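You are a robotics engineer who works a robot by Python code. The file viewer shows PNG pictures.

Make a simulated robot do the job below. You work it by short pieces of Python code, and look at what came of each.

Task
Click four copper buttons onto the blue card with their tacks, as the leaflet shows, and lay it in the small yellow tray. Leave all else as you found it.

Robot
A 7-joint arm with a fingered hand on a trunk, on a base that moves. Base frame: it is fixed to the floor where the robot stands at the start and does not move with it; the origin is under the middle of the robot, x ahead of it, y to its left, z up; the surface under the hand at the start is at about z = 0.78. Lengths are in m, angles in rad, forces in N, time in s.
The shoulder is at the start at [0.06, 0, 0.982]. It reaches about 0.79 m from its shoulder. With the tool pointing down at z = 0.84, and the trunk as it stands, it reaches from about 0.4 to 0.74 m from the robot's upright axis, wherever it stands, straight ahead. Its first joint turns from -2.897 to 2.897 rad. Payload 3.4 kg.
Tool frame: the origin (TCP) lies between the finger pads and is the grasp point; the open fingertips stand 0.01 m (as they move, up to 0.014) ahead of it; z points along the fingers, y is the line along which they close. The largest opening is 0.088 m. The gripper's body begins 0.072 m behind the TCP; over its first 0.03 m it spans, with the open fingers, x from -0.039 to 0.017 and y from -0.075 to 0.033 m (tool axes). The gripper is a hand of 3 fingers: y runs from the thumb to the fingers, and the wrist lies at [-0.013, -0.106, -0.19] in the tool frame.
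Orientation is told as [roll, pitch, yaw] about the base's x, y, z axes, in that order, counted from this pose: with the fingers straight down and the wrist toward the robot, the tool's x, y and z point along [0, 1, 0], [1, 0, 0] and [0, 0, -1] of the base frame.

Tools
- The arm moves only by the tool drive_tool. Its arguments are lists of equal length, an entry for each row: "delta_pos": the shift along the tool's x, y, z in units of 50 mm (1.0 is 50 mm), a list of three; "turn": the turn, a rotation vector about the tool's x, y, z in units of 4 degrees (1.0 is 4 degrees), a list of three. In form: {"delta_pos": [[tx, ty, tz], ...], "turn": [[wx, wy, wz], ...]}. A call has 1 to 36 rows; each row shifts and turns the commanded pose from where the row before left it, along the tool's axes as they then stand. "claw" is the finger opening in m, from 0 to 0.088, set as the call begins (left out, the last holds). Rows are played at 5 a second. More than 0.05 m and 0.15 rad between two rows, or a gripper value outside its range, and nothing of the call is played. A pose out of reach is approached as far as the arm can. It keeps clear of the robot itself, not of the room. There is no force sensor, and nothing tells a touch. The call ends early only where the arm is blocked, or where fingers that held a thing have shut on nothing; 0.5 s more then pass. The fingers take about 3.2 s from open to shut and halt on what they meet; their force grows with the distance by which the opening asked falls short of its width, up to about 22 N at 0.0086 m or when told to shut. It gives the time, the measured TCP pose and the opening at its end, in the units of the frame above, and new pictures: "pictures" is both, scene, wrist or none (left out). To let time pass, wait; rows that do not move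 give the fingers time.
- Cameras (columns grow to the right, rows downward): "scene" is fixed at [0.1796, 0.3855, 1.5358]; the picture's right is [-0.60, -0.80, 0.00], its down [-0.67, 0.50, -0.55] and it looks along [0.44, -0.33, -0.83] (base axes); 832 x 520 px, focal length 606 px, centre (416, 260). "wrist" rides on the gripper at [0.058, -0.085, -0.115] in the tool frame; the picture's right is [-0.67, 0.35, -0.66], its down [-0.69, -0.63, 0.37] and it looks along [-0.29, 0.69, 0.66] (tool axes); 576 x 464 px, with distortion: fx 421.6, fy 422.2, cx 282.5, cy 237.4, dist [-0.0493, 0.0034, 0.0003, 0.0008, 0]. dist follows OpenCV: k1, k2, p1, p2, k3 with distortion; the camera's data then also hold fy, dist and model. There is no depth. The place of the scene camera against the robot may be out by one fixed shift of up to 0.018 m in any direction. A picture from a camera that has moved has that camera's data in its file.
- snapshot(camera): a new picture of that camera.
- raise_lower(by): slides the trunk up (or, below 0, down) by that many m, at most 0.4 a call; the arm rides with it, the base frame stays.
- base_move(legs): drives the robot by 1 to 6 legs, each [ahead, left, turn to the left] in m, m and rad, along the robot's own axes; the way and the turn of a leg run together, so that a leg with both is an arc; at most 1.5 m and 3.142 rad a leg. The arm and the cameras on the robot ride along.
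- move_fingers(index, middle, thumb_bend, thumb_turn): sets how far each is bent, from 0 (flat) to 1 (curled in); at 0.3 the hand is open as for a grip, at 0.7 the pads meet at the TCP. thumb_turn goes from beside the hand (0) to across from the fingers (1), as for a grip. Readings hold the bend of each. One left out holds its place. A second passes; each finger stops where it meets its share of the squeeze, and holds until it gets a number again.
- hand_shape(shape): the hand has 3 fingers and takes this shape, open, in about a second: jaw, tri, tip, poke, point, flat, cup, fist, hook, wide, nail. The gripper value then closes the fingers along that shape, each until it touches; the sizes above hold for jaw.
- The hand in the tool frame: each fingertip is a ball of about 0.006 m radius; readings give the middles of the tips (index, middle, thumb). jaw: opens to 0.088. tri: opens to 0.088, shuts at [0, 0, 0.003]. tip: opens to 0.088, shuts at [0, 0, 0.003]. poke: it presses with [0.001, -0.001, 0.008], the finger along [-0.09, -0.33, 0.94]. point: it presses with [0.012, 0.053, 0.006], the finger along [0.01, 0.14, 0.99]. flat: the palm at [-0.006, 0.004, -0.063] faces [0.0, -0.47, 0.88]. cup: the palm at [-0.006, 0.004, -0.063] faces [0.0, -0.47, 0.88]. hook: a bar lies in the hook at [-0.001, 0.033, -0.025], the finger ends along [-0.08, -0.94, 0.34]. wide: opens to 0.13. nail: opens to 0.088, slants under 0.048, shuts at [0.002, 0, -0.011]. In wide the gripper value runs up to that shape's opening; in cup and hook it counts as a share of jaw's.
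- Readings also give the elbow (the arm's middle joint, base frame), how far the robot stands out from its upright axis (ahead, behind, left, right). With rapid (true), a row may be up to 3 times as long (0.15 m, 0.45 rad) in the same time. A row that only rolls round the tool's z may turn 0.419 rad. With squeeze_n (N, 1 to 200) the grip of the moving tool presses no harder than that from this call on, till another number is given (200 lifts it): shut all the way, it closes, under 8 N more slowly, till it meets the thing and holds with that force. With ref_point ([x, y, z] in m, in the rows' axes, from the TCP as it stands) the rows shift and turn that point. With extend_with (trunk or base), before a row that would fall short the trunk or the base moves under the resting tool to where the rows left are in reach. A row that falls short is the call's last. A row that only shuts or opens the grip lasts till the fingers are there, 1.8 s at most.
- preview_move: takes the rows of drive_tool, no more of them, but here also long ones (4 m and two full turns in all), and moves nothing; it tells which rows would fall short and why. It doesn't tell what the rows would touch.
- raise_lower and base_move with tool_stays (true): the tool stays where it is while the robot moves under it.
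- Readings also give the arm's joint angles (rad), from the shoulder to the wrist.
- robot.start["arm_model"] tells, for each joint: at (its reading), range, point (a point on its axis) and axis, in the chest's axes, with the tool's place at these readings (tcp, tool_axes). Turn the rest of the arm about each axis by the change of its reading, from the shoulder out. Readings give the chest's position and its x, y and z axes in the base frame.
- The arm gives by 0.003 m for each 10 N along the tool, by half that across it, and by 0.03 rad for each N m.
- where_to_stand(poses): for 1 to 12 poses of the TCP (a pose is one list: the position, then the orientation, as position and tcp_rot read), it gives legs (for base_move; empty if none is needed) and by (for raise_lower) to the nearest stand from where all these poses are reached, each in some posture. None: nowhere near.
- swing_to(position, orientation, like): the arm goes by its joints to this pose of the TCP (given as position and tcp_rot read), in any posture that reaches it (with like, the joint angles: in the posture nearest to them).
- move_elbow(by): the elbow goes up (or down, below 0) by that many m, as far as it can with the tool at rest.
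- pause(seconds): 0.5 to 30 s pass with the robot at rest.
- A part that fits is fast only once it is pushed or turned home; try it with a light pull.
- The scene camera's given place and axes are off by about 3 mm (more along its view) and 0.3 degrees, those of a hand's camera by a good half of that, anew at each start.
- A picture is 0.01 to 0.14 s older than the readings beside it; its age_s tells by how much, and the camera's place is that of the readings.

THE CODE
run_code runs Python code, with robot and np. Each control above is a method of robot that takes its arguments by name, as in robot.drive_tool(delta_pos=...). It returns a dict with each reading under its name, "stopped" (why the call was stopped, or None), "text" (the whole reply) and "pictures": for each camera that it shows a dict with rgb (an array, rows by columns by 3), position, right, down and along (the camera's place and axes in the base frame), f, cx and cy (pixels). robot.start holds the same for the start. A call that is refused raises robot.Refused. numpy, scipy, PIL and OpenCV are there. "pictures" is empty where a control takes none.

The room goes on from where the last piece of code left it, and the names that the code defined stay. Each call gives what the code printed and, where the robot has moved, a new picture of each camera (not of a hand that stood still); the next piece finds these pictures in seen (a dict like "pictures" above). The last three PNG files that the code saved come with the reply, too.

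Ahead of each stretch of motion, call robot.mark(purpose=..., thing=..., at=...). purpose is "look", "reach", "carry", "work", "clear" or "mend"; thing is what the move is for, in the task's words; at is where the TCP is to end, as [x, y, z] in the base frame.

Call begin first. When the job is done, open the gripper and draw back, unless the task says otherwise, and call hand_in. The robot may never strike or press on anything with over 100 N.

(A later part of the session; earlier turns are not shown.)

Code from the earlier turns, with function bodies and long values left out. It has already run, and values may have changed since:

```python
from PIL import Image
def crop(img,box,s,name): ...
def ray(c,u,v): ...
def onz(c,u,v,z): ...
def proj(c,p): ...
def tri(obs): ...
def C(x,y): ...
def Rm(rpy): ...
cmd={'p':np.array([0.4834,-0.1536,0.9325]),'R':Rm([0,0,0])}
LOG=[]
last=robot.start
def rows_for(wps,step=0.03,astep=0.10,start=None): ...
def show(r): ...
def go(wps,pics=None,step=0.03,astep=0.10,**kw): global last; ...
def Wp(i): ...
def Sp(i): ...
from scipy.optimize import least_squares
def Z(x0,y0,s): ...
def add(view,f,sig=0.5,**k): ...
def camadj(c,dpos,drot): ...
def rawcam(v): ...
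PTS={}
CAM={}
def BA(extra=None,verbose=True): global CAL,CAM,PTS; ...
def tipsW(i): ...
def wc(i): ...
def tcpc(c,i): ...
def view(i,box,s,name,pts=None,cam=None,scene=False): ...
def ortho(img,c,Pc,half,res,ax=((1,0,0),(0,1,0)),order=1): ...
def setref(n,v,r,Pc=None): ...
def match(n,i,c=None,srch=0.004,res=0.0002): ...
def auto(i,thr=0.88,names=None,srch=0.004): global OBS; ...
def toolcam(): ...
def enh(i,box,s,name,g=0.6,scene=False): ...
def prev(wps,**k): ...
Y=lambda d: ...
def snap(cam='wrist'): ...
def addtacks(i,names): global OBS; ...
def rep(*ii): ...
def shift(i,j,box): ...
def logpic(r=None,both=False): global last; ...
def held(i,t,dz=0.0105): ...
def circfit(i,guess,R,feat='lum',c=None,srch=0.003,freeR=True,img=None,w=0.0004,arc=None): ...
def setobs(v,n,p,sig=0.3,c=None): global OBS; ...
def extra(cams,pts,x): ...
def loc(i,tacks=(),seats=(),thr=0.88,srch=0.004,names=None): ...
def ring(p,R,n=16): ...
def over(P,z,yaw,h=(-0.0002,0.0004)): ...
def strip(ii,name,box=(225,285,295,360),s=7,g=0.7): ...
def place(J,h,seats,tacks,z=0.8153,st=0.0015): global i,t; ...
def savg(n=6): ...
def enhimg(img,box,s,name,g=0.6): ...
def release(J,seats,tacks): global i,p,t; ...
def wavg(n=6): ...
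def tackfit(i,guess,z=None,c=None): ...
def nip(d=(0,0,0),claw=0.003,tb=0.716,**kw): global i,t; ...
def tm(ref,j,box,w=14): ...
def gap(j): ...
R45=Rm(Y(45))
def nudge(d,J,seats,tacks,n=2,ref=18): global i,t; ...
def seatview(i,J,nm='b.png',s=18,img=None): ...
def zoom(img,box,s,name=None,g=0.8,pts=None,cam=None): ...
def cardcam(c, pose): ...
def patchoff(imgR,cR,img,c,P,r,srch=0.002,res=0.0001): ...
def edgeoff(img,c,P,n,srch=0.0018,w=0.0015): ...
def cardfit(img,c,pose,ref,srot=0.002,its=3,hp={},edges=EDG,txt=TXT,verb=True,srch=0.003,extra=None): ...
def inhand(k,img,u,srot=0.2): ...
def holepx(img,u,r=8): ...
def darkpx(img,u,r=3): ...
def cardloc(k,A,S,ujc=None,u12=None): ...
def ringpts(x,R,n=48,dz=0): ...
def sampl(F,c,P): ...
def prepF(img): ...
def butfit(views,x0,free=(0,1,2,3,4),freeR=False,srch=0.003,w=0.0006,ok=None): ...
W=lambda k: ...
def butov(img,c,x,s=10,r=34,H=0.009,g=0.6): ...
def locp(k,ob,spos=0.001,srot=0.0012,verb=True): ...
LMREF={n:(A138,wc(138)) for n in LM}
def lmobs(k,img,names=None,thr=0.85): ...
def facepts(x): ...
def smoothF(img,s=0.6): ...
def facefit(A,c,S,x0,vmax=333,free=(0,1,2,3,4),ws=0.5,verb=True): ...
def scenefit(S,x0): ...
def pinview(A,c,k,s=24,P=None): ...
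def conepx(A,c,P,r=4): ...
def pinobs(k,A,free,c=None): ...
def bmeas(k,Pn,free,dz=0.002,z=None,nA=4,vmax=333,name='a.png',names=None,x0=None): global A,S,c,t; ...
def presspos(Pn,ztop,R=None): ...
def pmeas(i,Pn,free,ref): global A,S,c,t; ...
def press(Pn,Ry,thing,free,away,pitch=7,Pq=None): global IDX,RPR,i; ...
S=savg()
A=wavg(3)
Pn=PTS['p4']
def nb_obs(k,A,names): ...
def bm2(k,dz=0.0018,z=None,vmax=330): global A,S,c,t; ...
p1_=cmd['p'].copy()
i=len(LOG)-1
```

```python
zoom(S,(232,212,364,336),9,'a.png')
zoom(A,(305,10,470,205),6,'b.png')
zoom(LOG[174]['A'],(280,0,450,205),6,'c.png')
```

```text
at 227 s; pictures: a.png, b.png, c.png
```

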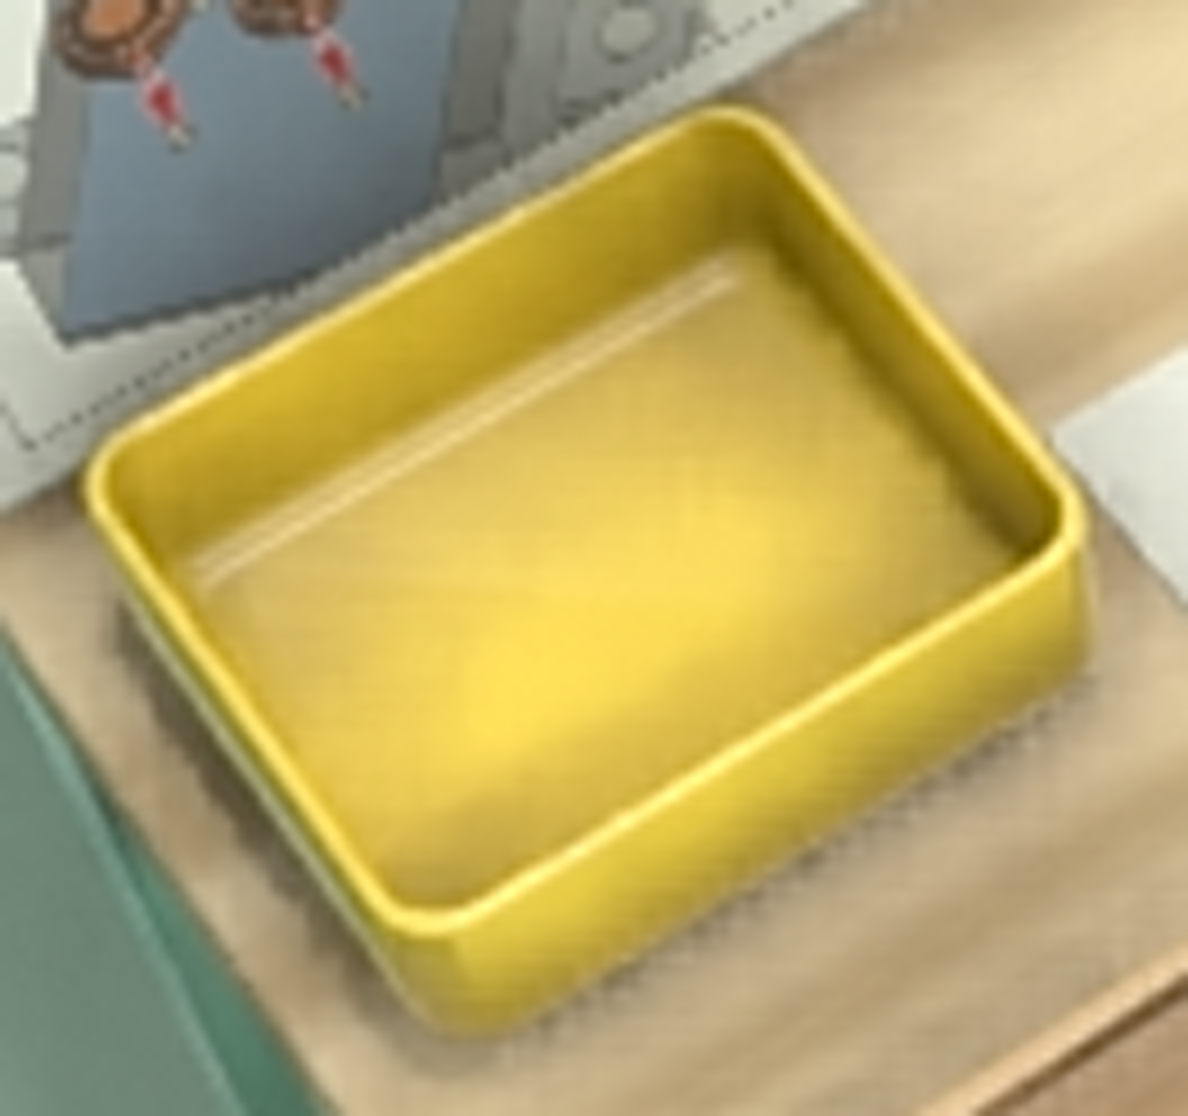

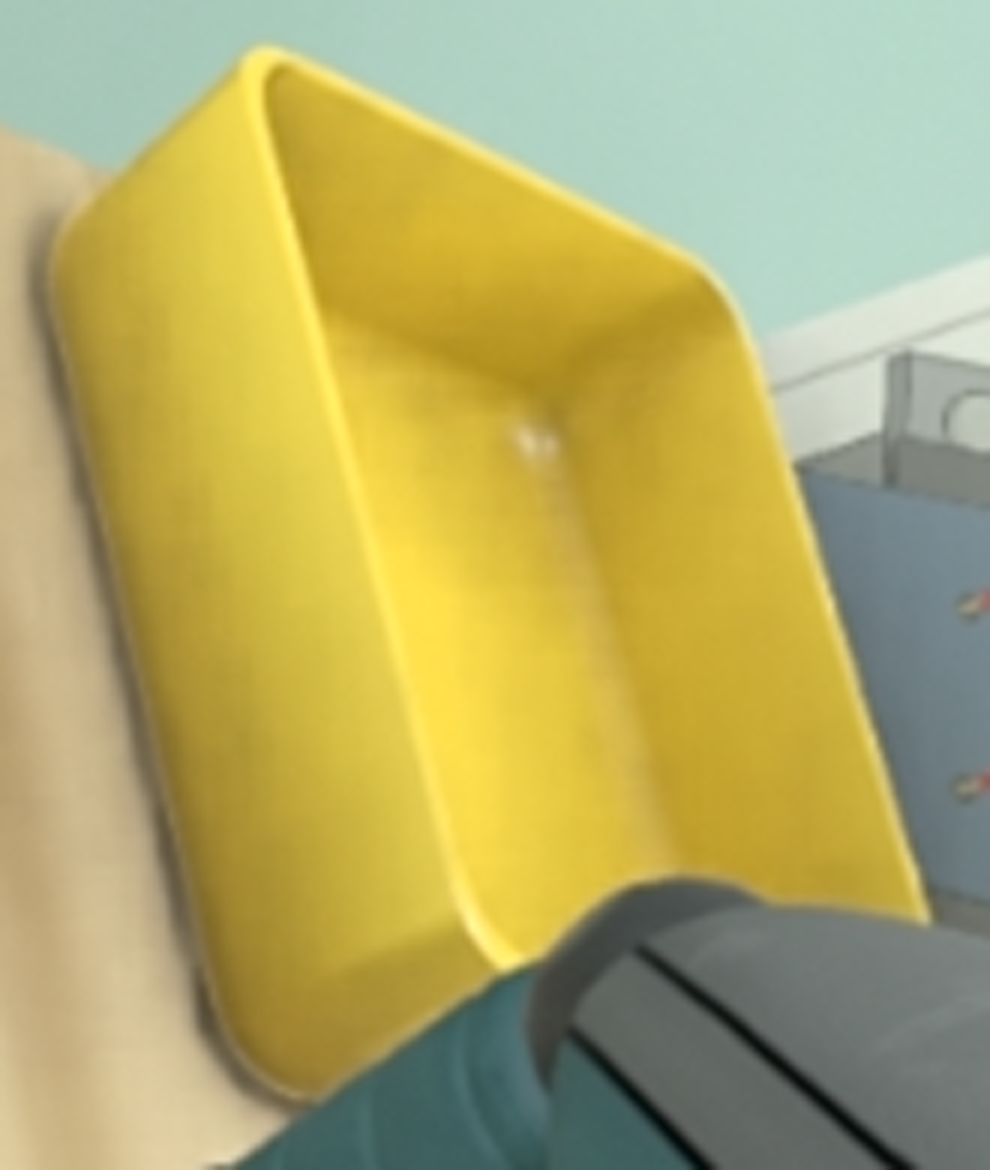

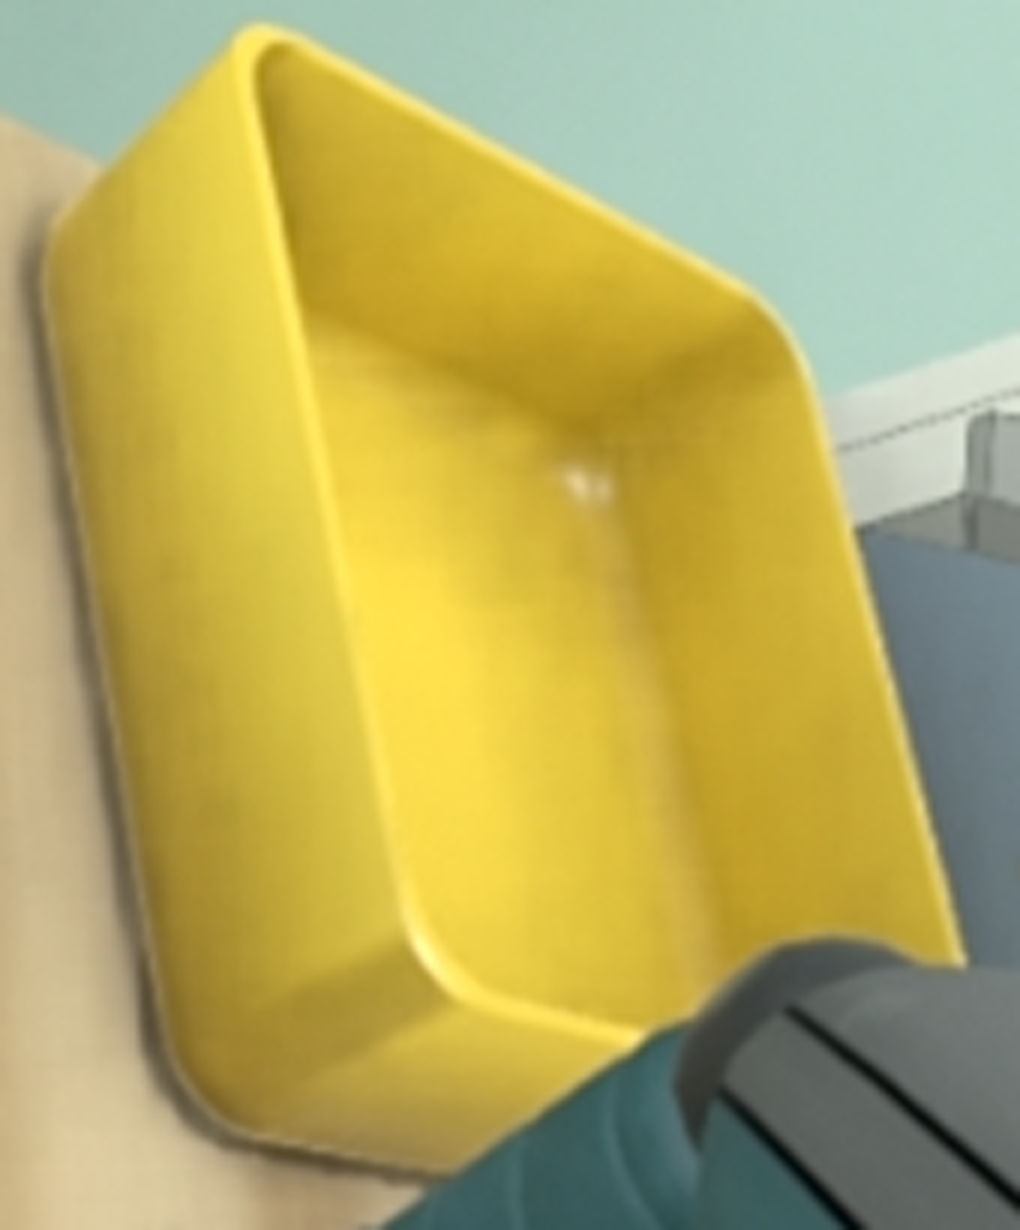

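```python
za,zb,zc=Z(232,212,9),Z(305,10,6),Z(280,0,6)
obs=[(CAM['S'],[za(*p) for p in [(200,390),(520,213),(680,125),(730,110),(800,165),(930,340),(1050,480),(1073,520),(1030,570),(800,712),(500,897),(430,922),(370,880),(250,712),(120,535),(98,485),(130,435)]]),
(wc(183),[zb(*p) for p in [(265,150),(330,400),(400,670),(450,870),(480,945),(265,55),(350,85),(550,190),(680,255),(735,310),(800,500),(900,850)]]),
(wc(174),[zc(*p) for p in [(260,150),(330,520),(395,870),(440,980),(520,1008),(620,1032),(262,33),(350,72),(700,265),(795,350),(850,530),(945,900)]])]
def sdf(x,P):
    d=(P[:,:2]-x[:2])@np.array([[np.cos(x[2]),-np.sin(x[2])],[np.sin(x[2]),np.cos(x[2])]]);q=np.abs(d)-x[3:5]+x[5]
    return np.linalg.norm(np.maximum(q,0),axis=1)+np.minimum(q.max(1),0)-x[5]
f=lambda x:np.concatenate([sdf(x,np.array([onz(c_,*u,x[6]) for u in us])) for c_,us in obs])*1000
s=least_squares(f,[0.64,0.24,0,0.05,0.06,0.01,0.82],x_scale=0.01);TR=s.x;print(TR,np.degrees(TR[2]),s.fun.round(1))
print('base front',[onz(wc(174),*zc(*p),0.783) for p in [(50,320),(100,680),(160,1020),(300,1148),(430,1168)]])
print('base front S',[onz(CAM['S'],*za(*p),0.783) for p in [(520,1025),(800,850),(1070,680)]])
# floor fillet highlight in two views
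print('floor corner',tri([(wc(174),*zc(585,482)),(CAM['S'],*za(200,580))]))
# board: bottom edge and top corner
print('board bottom',[onz(CAM['S'],*p,0.782) for p in [(232.5,268.5),(320,217),(449,143)]])
print('button picture on board',tri([(CAM['S'],247.5,198.5),(wc(174),508.5,110.5)]),tri([(CAM['S'],244.5,214.5),(wc(174),481,105)]))
print('4',tri([(CAM['S'],198.5,188.5),(wc(174),546,44)]))
```

```text
[ 0.6434  0.2449 -0.0064  0.0538  0.0608  0.0091  0.8211] -0.3677213880310809 [ 0.  -0.1 -0.2 -0.2  0.2 -1.4 -0.7 -0.7 -1.1 -0.5  0.2 -0.9 -0.8 -0.4  0.4 -0.8 -1.   0.4  0.5  0.5  0.7  1.8 -0.8  0.2 -0.4 -0.1 -0.9  0.2 -1.8 -0.7 -0.4
 -0.1  1.   0.4  0.2  0.1  0.9  1.9  0.9  1.7  1.7]
base front [array([0.5916, 0.2915, 0.783 ]), array([0.5901, 0.2402, 0.783 ]), array([0.5909, 0.1968, 0.783 ]), array([0.61 , 0.184, 0.783]), array([0.6322, 0.1844, 0.783 ])]
base front S [array([0.5906, 0.2949, 0.783 ]), array([0.5909, 0.244 , 0.783 ]), array([0.5914, 0.1928, 0.783 ])]
floor corner (array([0.6874, 0.2962, 0.79  ]), [array([0.23, 0.09]), array([0.02, 0.1 ])])
board bottom [array([0.7236, 0.3139, 0.782 ]), array([0.7274, 0.1597, 0.782 ]), array([ 0.7303, -0.1009,  0.782 ])]
button picture on board (array([0.7622, 0.2482, 0.8587]), [array([ 0.04, -0.15]), array([-0.19, -0.05])]) (array([0.7544, 0.2617, 0.841 ]), [array([ 0.13, -0.68]), array([-1.03, -0.41])])
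4 (array([0.7876, 0.3005, 0.8948]), [array([ 0.14, -0.58]), array([-0.87, -0.3 ])])
at 227 s; pictures: none, as the robot has not moved
```

```python
R51=Rm([0,0,np.radians(51)])
print(np.abs(Rm([0,0,np.pi/4])-R45).max())
Pb=np.r_[PTS['p3'][:2],0.8151];HG=np.array([0.0003,0.0005,0.0016]);OFFB=np.array([0.0005,-0.0009,0.0004])
qg=Pb-R51@HG-OFFB
qt=np.array([0.640,0.236,0.799])
prev([(qg,R51),(qg+[0,0,0.04],),(qt+[0,0,0.06],),(qt,)])
robot.mark(purpose='reach',thing='blue card',at=qg.tolist())
go([(qg+[-0.003,0.002,0.019],R51,0.014),(qg+[0,0,0.012],)],pics='wrist',claw=0.025);i=len(LOG)-1
A=wavg(4);S=savg();LOG[i]['A']=A;LOG[i]['S']=S
ob=[(o[0],o[1],0.5) for o in lmobs(i,A)];t=locp(i,ob);c=wc(i)
for n,vm in [('p4',470),('p3',343)]:
    xb=facefit(A,c,None,np.r_[PTS[n][:2],0.8151,0,0],free=(0,1),vmax=vm);print(n,(xb[:2]-PTS[n][:2])*1000,'rel',R51.T@(xb[:3]-t)*1000)
for n in ['p1','p2','p3','p4']:
    xs_,e=scenefit(S,np.r_[PTS[n][:2],0.8151,0,0]);print(n,((xs_[:2]-PTS[n][:2])*1000+[0,0.26]).round(2),round(e,2))
Image.fromarray(np.hstack([butov(A,c,xb,s=5,r=78),butov(S,CAM['S'],xb,s=13,r=30)])).save('a.png')
```

```text
0.0
every row is in reach
fingertips at the last pose, as now bent (base frame): [[0.653, 0.248, 0.795], [0.644, 0.227, 0.838], [0.63, 0.22, 0.796]]
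# 184 t 227.9 stop None pos [0.4762, 0.0843, 0.8273] rot [-0.001, 0.002, 0.883] open 0.0229 cmd [0.4771 0.0859 0.8283] 
  tips [[0.0, 0.0186, 0.0031], [-0.0068, -0.0031, -0.0396], [0.0002, -0.0191, 0.0021]] bend [0.58, 0.93, 0.6, 1.0]
['tA', 'tB', 'tC', 'scr', 'scr2', 'hoA', 'hoB', 'JD', 'JC'] locp 184 res [-1.   1.4 -0.6  1.  -1.   1.  -0.3 -1.  -0.3 -2.3  0.9  0.1  0.8  0.   1.1 -0.4  1.5 -0.7  2.4 -1.   0.4  0.5 -0.5 -0. ] tcp [0.4773 0.0842 0.8292] off [ 0.19 -1.77  0.85]
face [0.4779 0.1136 0.8151] tilt [0. 0.] rms 0.43 vis 1.0
p4 [ 0.4729 -0.2525] rel [18.0802 23.1968 14.0541]
face [0.4778 0.0856 0.8151] tilt [0. 0.] rms 0.16 vis 0.94
p3 [ 0.0566 -0.0184] rel [ 0.553   1.3925 14.0541]
p1 [-0.14  0.47] 0.65
p2 [-0.12  0.14] 0.71
p3 [-0.21  0.64] 0.42
p4 [0.04 0.45] 0.72
at 228 s; pictures: scene, wrist, a.png
```

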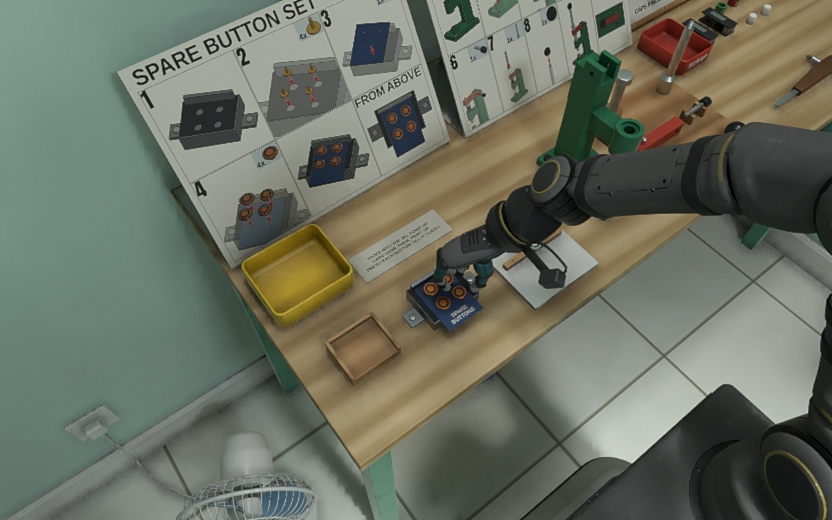

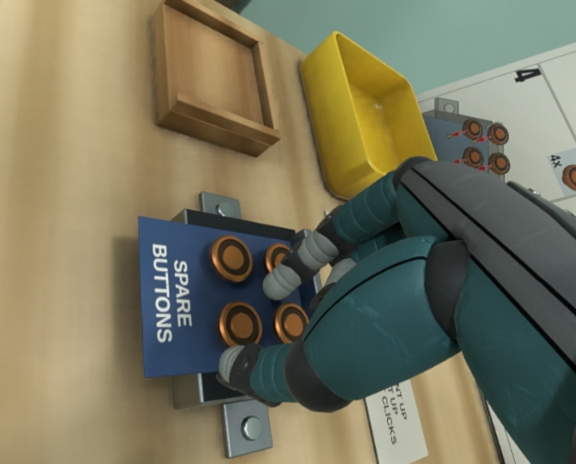

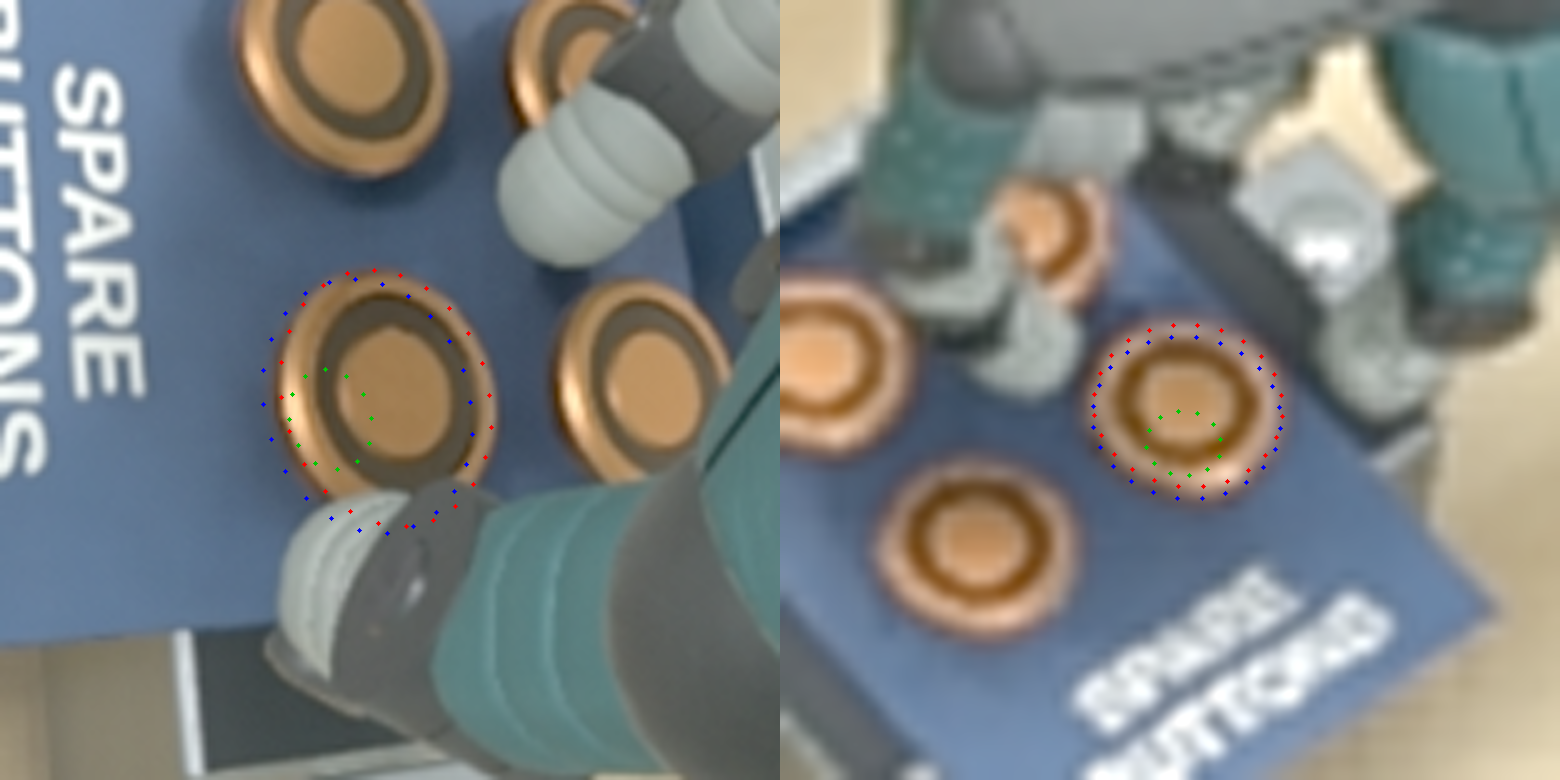

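```python
p0=cmd['p']+(xb[:3]-t)-R51@HG
go([(p0+[0,0,0.006],),(p0+[0,0,0.0015],),(p0,)],pics='wrist');i=len(LOG)-1
x=bmeas(i,PTS['p3'],'',z=0.8151,vmax=333)
```

```text
# 185 t 228.7 stop None pos [0.477, 0.0839, 0.8152] rot [-0.001, 0.0, 0.883] open 0.0229 cmd [0.4775 0.0868 0.8158] 
  tips [[0.0, 0.0186, 0.0031], [-0.0068, -0.0031, -0.0396], [0.0002, -0.0191, 0.0021]] bend [0.58, 0.93, 0.6, 1.0]
['tA', 'tB', 'tC', 'scr', 'hoA', 'hoB', 'JD', 'JC'] locp 185 res [-1.4  1.7 -1.   1.3 -1.3  1.2 -0.5 -1.4  1.3 -0.5  0.8 -0.7  1.3 -0.6  1.9 -1.1 -0.1 -0.3  0.4  1.  -0.4  0.1] tcp [0.4773 0.0847 0.8172] off [-0.17 -2.11  1.37]
face [0.4778 0.0856 0.8151] tilt [0.4 0.3] rms 0.11 vis 0.89
px [261.9 317.5] in hand [0.2  0.99 2.11] | wrist-pin [ 0.08 -0.03 10.9 ] scene-pin [-0.22  0.64] 0.38 tri [ 0.27  0.2  10.33]
at 229 s; pictures: scene, wrist, a.png
```

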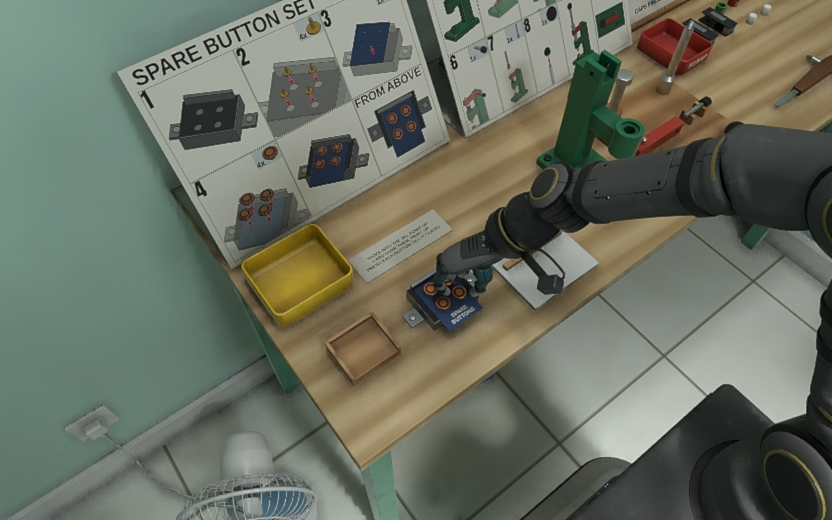

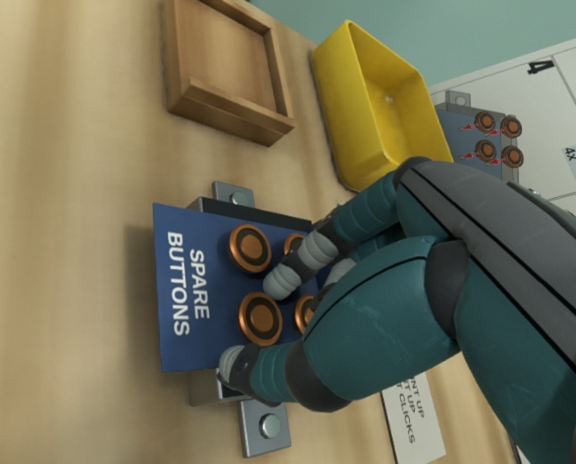

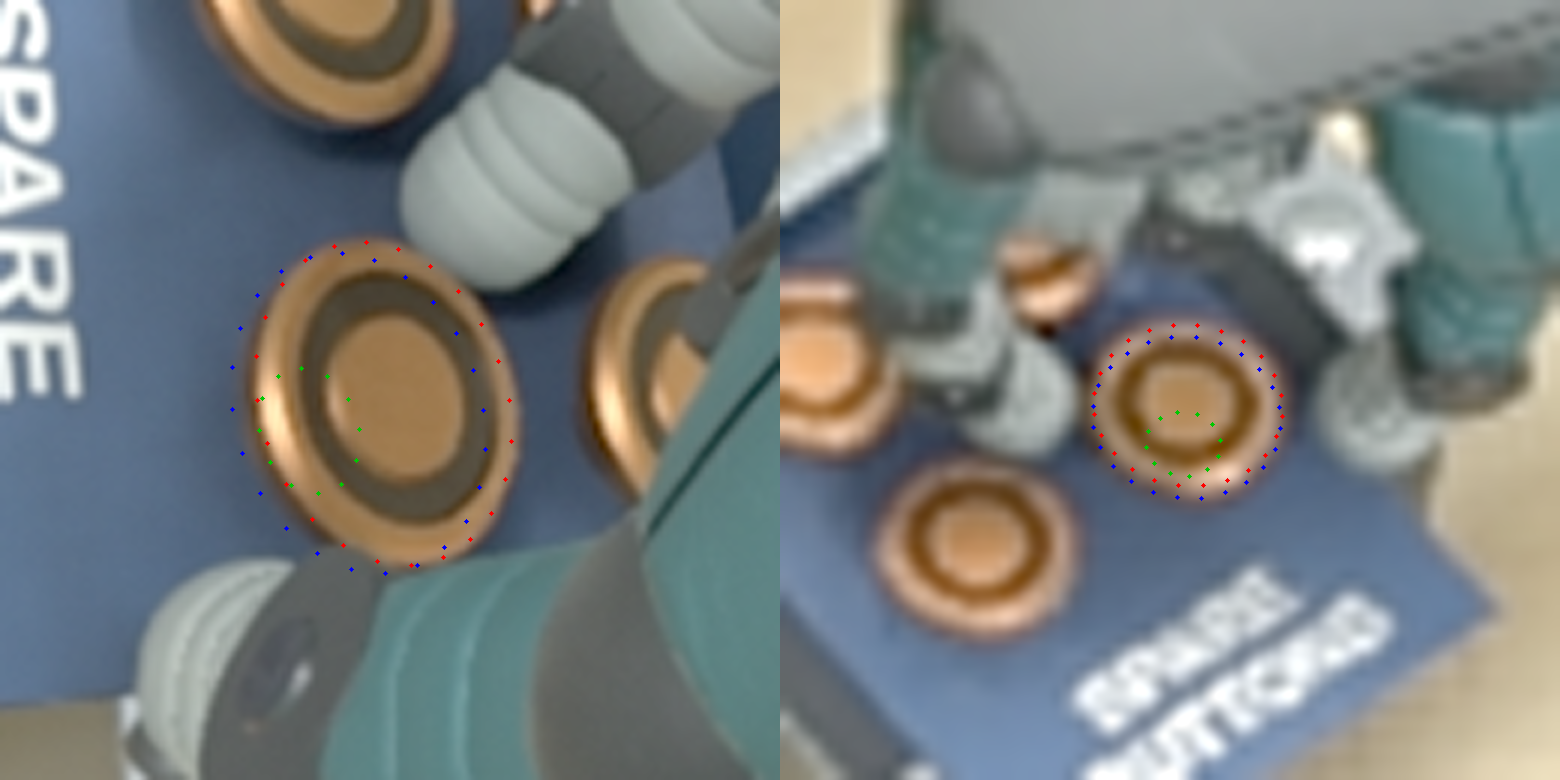

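```python
go([(p0,)]*3,claw=0.016,squeeze_n=5,pics='wrist');iG=len(LOG)-1
AG=wavg(4);LOG[iG]['A']=AG
if 0.0175<last['opening']<0.022:
    robot.mark(purpose='carry',thing='blue card',at=qt.tolist())
    go([(p0+[0,0,0.0015],),(p0+[0,0,0.004],),(p0+[0,0,0.008],),(p0+[0,0,0.012],)],pics='wrist');i=len(LOG)-1
    A=wavg(4);S=savg();LOG[i]['A']=A;LOG[i]['S']=S
    Image.fromarray(np.hstack([zoom(AG,(140,180,340,420),4),zoom(A,(140,180,340,420),4)])).save('a.png')
    zoom(S,(395,245,505,345),9,'b.png')
```

```text
# 186 t 230.0 stop None pos [0.4771, 0.0844, 0.815] rot [-0.001, 0.002, 0.883] open 0.0189 cmd [0.4775 0.0868 0.8158] 
  tips [[0.0009, 0.0138, 0.003], [-0.007, -0.003, -0.0444], [0.0004, -0.0141, 0.0014]] bend [0.62, 0.97, 0.63, 1.0]
# 187 t 231.5 stop None pos [0.4777, 0.0864, 0.8264] rot [-0.001, 0.002, 0.883] open 0.0187 cmd [0.4775 0.0868 0.8278] 
  tips [[0.0009, 0.0138, 0.003], [-0.0068, -0.0032, -0.0486], [0.0004, -0.0141, 0.0014]] bend [0.62, 1.0, 0.63, 1.0]
at 231 s; pictures: scene, wrist, a.png, b.png
```

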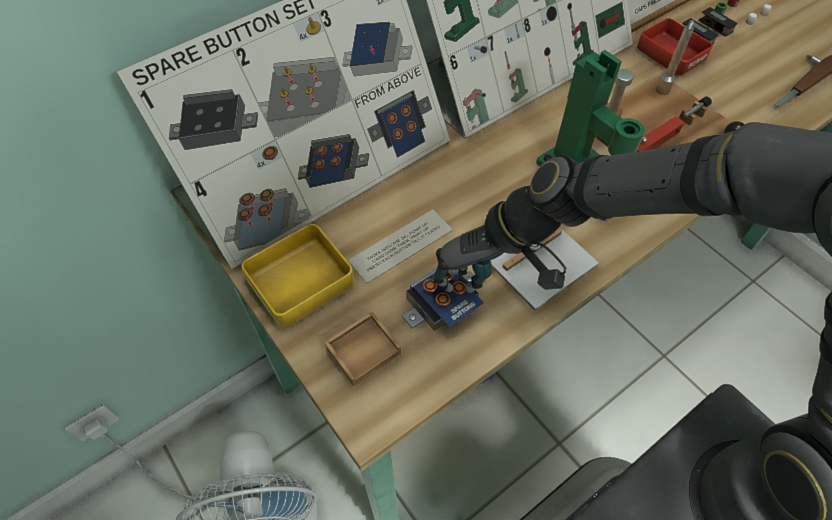

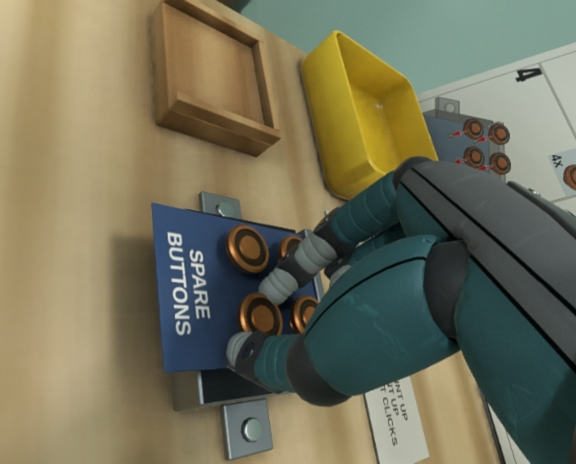

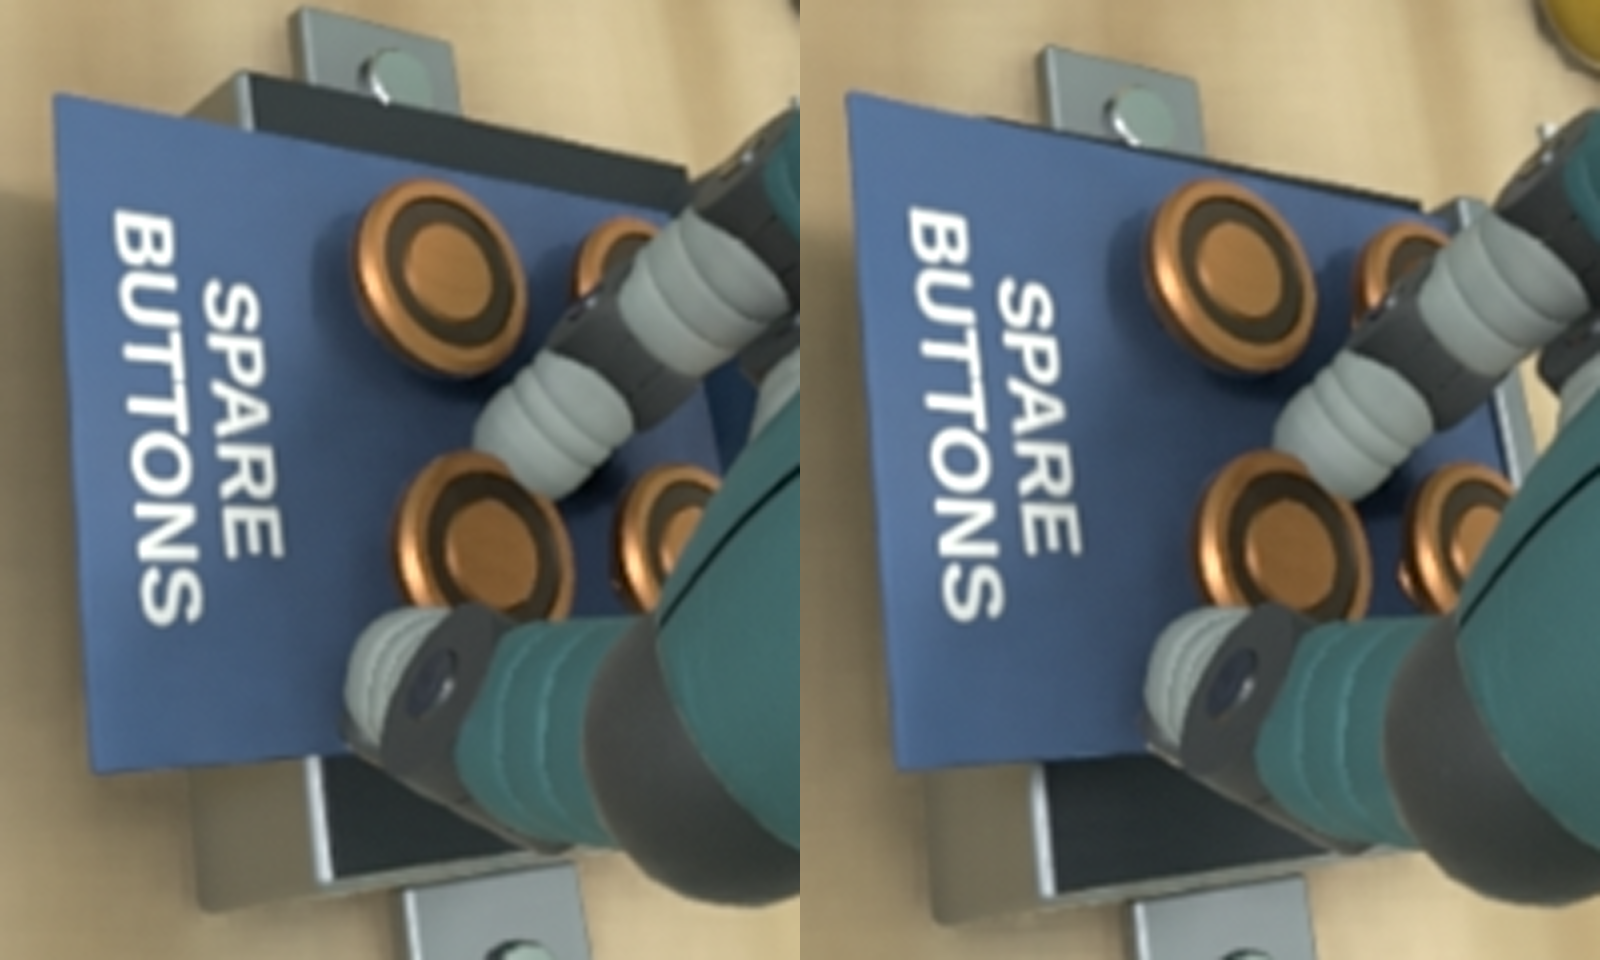

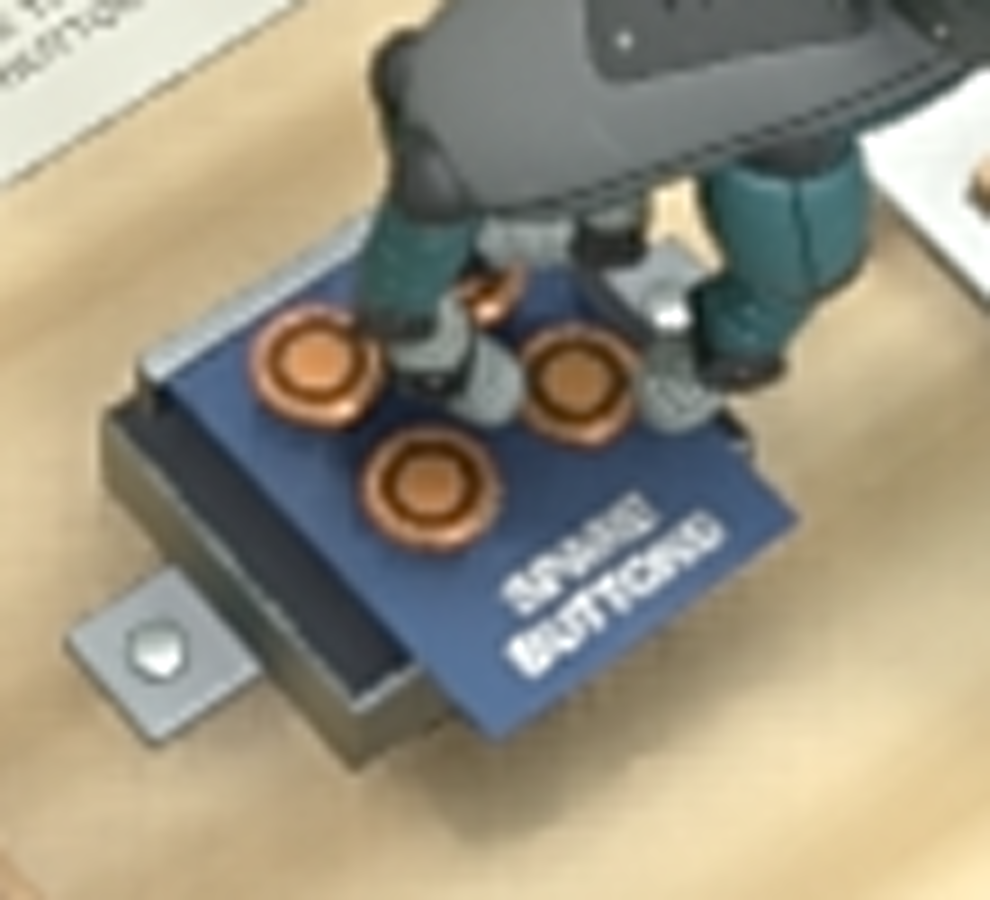

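```python
qt=np.array([0.6395,0.236,0.799])
go([(p0+[0.001,0.001,0.020],),(p0+[0.006,0.006,0.031],),(p0+[0.020,0.019,0.038],),(np.r_[qt[:2]-[0.022,0.020],0.855],None,0.026),(np.r_[qt[:2]-[0.009,0.008],0.854],),(np.r_[qt[:2]-[0.002,0.002],0.851],),(np.r_[qt[:2],0.846],)],pics='wrist');i=len(LOG)-1
A=wavg(4);S=savg(8);LOG[i]['A']=A;LOG[i]['S']=S
c=wc(i);t=tcpc(c,i);print(t)
def rimpts(z,ins=0.0,n=80):
    th=np.linspace(0,2*np.pi,n,endpoint=False);d=np.c_[np.cos(th),np.sin(th)];out=[]
    from scipy.optimize import brentq
    for e in d:
        r_=brentq(lambda r:sdf(TR,np.array([np.r_[TR[:2]+r*e,0]]))[0]+ins,0,0.2);out.append(np.r_[TR[:2]+r_*e,z])
    return np.array(out)
zoom(A,(80,90,420,464),3,'a.png',pts=rimpts(TR[6]),cam=c)
Image.fromarray(np.hstack([zoom(S,(395,250,495,345),9,g=0.6),zoom(robot.start['pictures']['scene']['rgb'],(395,250,495,345),9,g=0.6)])).save('b.png')
zoom(S,(232,200,372,336),8,'c.png');
```

```text
# 188 t 234.6 stop None pos [0.6393, 0.2356, 0.8446] rot [-0.001, 0.002, 0.883] open 0.0166 cmd [0.6395 0.236  0.846 ] 
  tips [[0.0001, 0.0153, 0.0029], [-0.008, -0.0023, -0.046], [0.0004, -0.0141, 0.0014]] bend [0.61, 0.98, 0.63, 1.0]
[0.6394 0.2344 0.8445]
at 235 s; pictures: scene, wrist, a.png, b.png, c.png
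```

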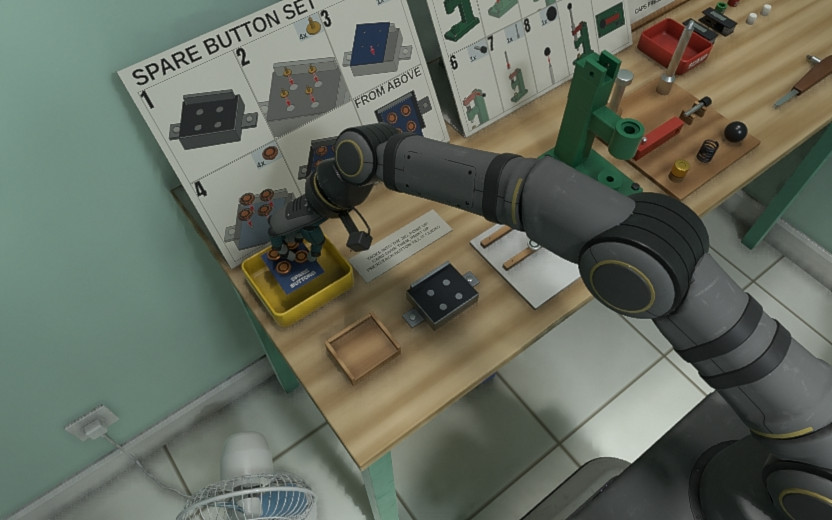

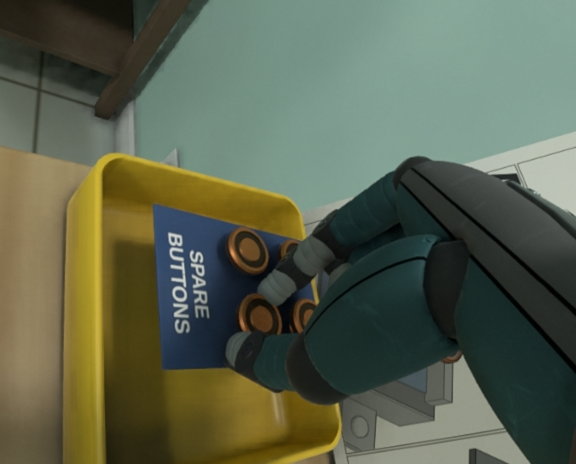

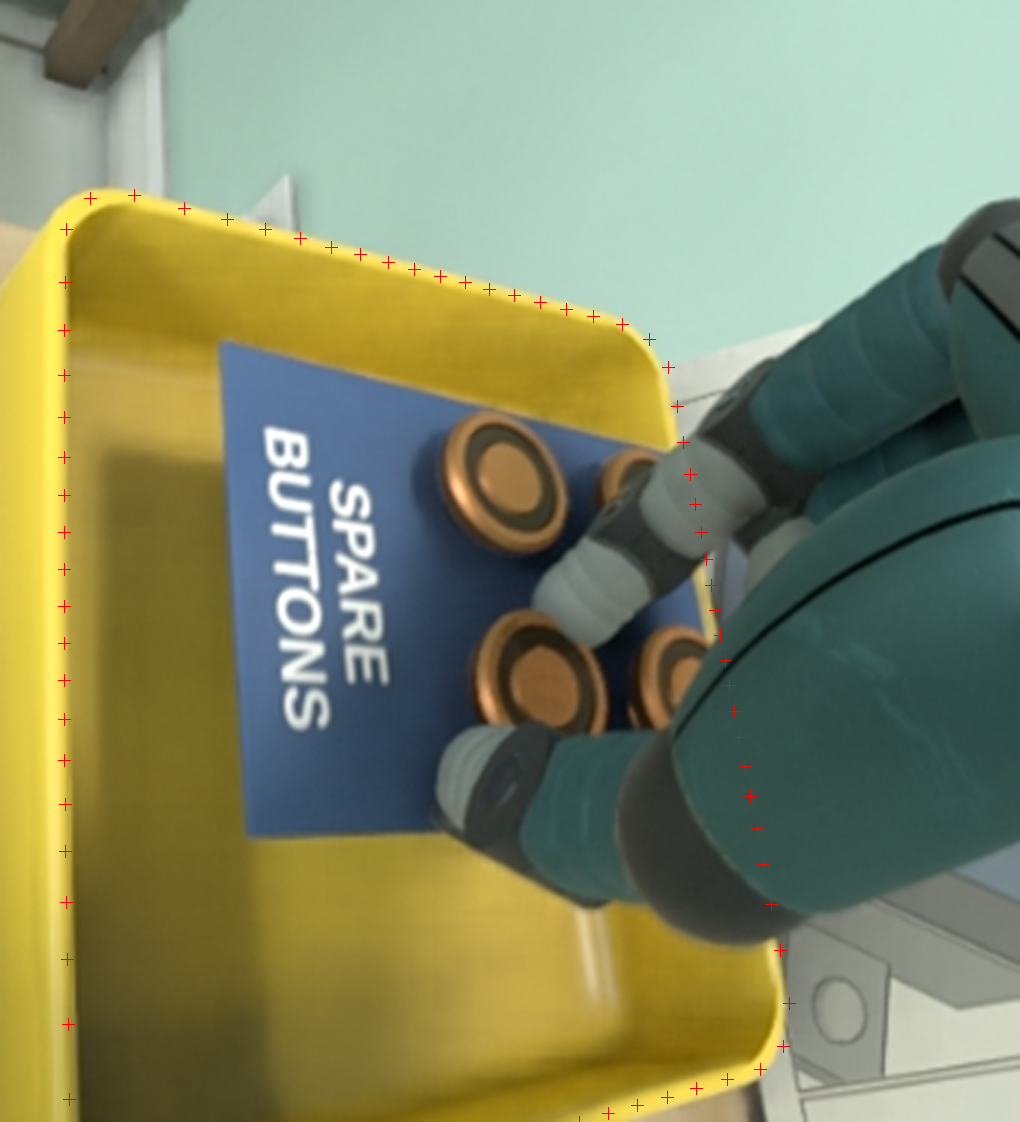

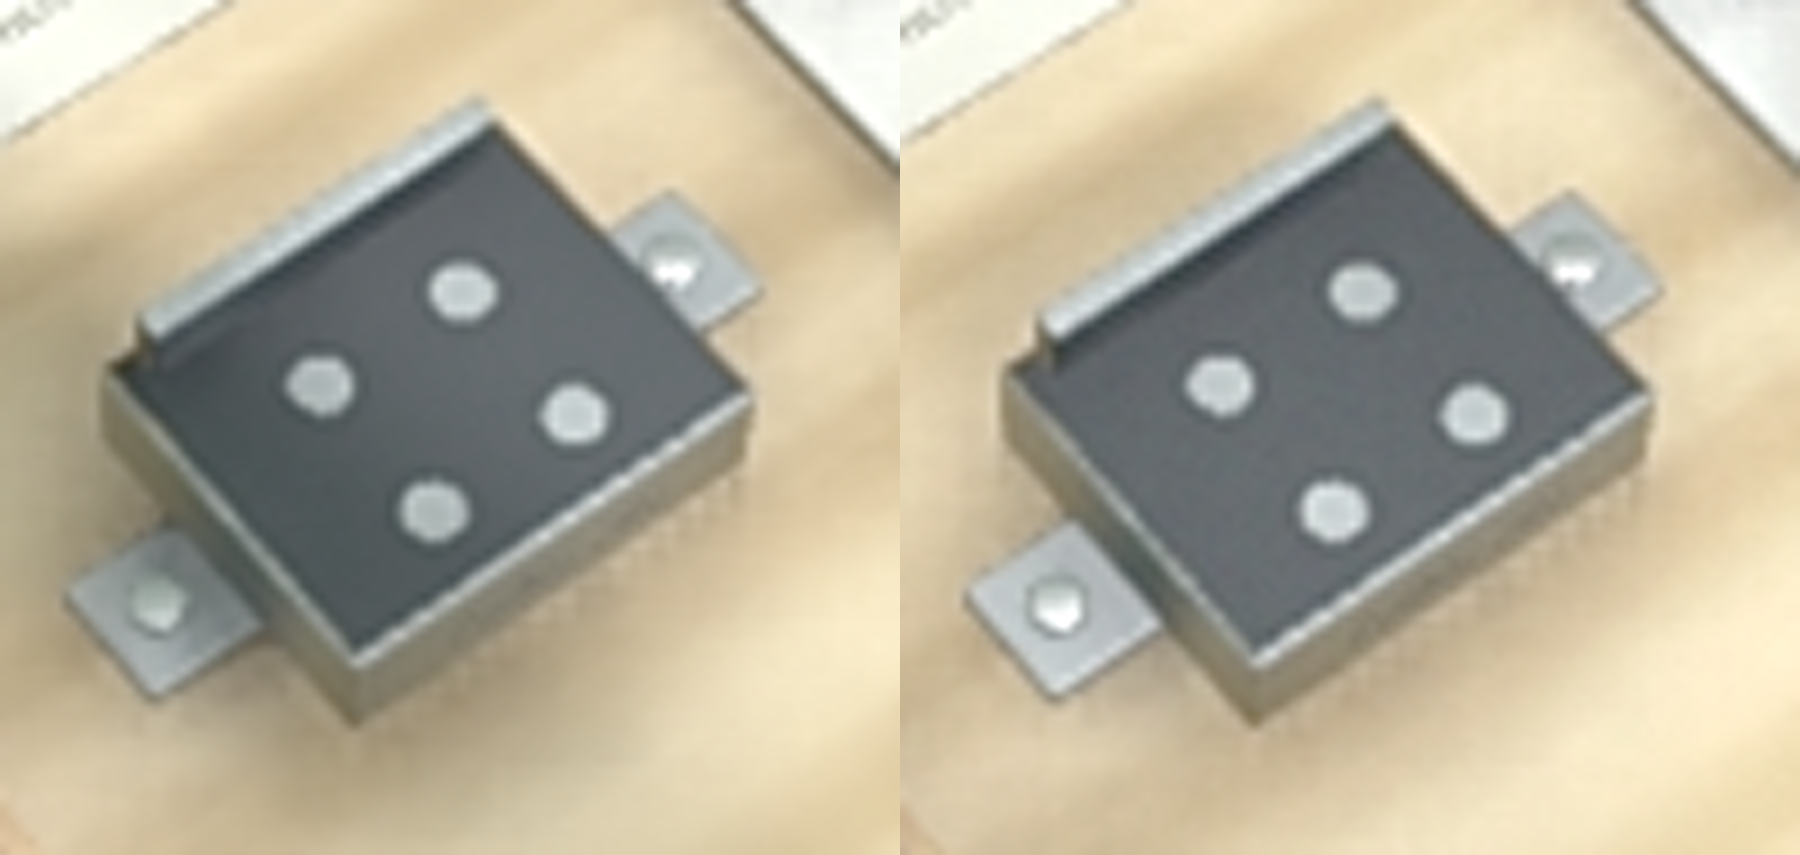

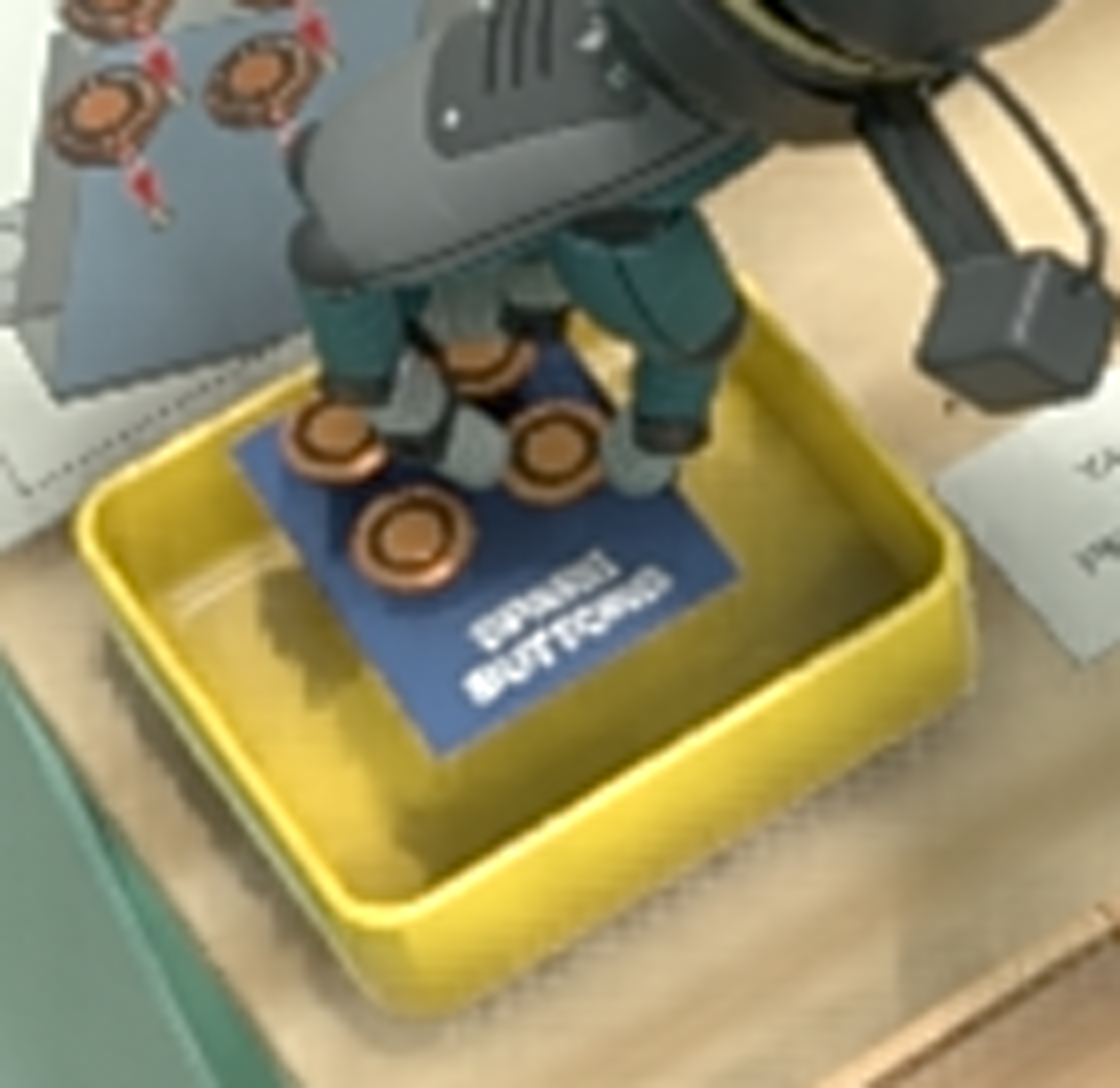

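```python
Image.fromarray(np.hstack([zoom(S,(330,215,430,305),9),zoom(LOG[175]['S'],(330,215,430,305),9)])).save('a.png')
zA,zS=Z(80,90,3),Z(232,200,8)
print(tri([(c,*zA(219,340)),(CAM['S'],*zS(440,760))]),tri([(c,*zA(247,838)),(CAM['S'],*zS(745,575))]))
print([onz(CAM['S'],*zS(229,447),z_) for z_ in (0.826,0.83,0.833)])
print('p4',tri([(c,*zA(511,477)),(CAM['S'],*zS(413,535))]),'p3',tri([(c,*zA(549,682)),(CAM['S'],*zS(558,447))]))
# wall thickness at the rim
print([onz(c,*zA(*p),0.8211) for p in [(48,800),(72,800),(400,262),(398,274)]])
```

```text
(array([0.6051, 0.2803, 0.8322]), [array([ 1.41, -0.21]), array([0.25, 0.27])]) (array([0.603 , 0.2208, 0.8364]), [array([ 1.64, -0.64]), array([0.29, 0.23])])
[array([0.6876, 0.2768, 0.826 ]), array([0.6847, 0.2774, 0.83  ]), array([0.6825, 0.2779, 0.833 ])]
p4 (array([0.6409, 0.2631, 0.8411]), [array([1.56, 0.15]), array([0.16, 0.39])]) p3 (array([0.639 , 0.2349, 0.845 ]), [array([1.66, 0.27]), array([0.12, 0.4 ])])
[array([0.5878, 0.2278, 0.8211]), array([0.5903, 0.2277, 0.8211]), array([0.6409, 0.3062, 0.8211]), array([0.6403, 0.3039, 0.8211])]
at 235 s; pictures: a.png
```

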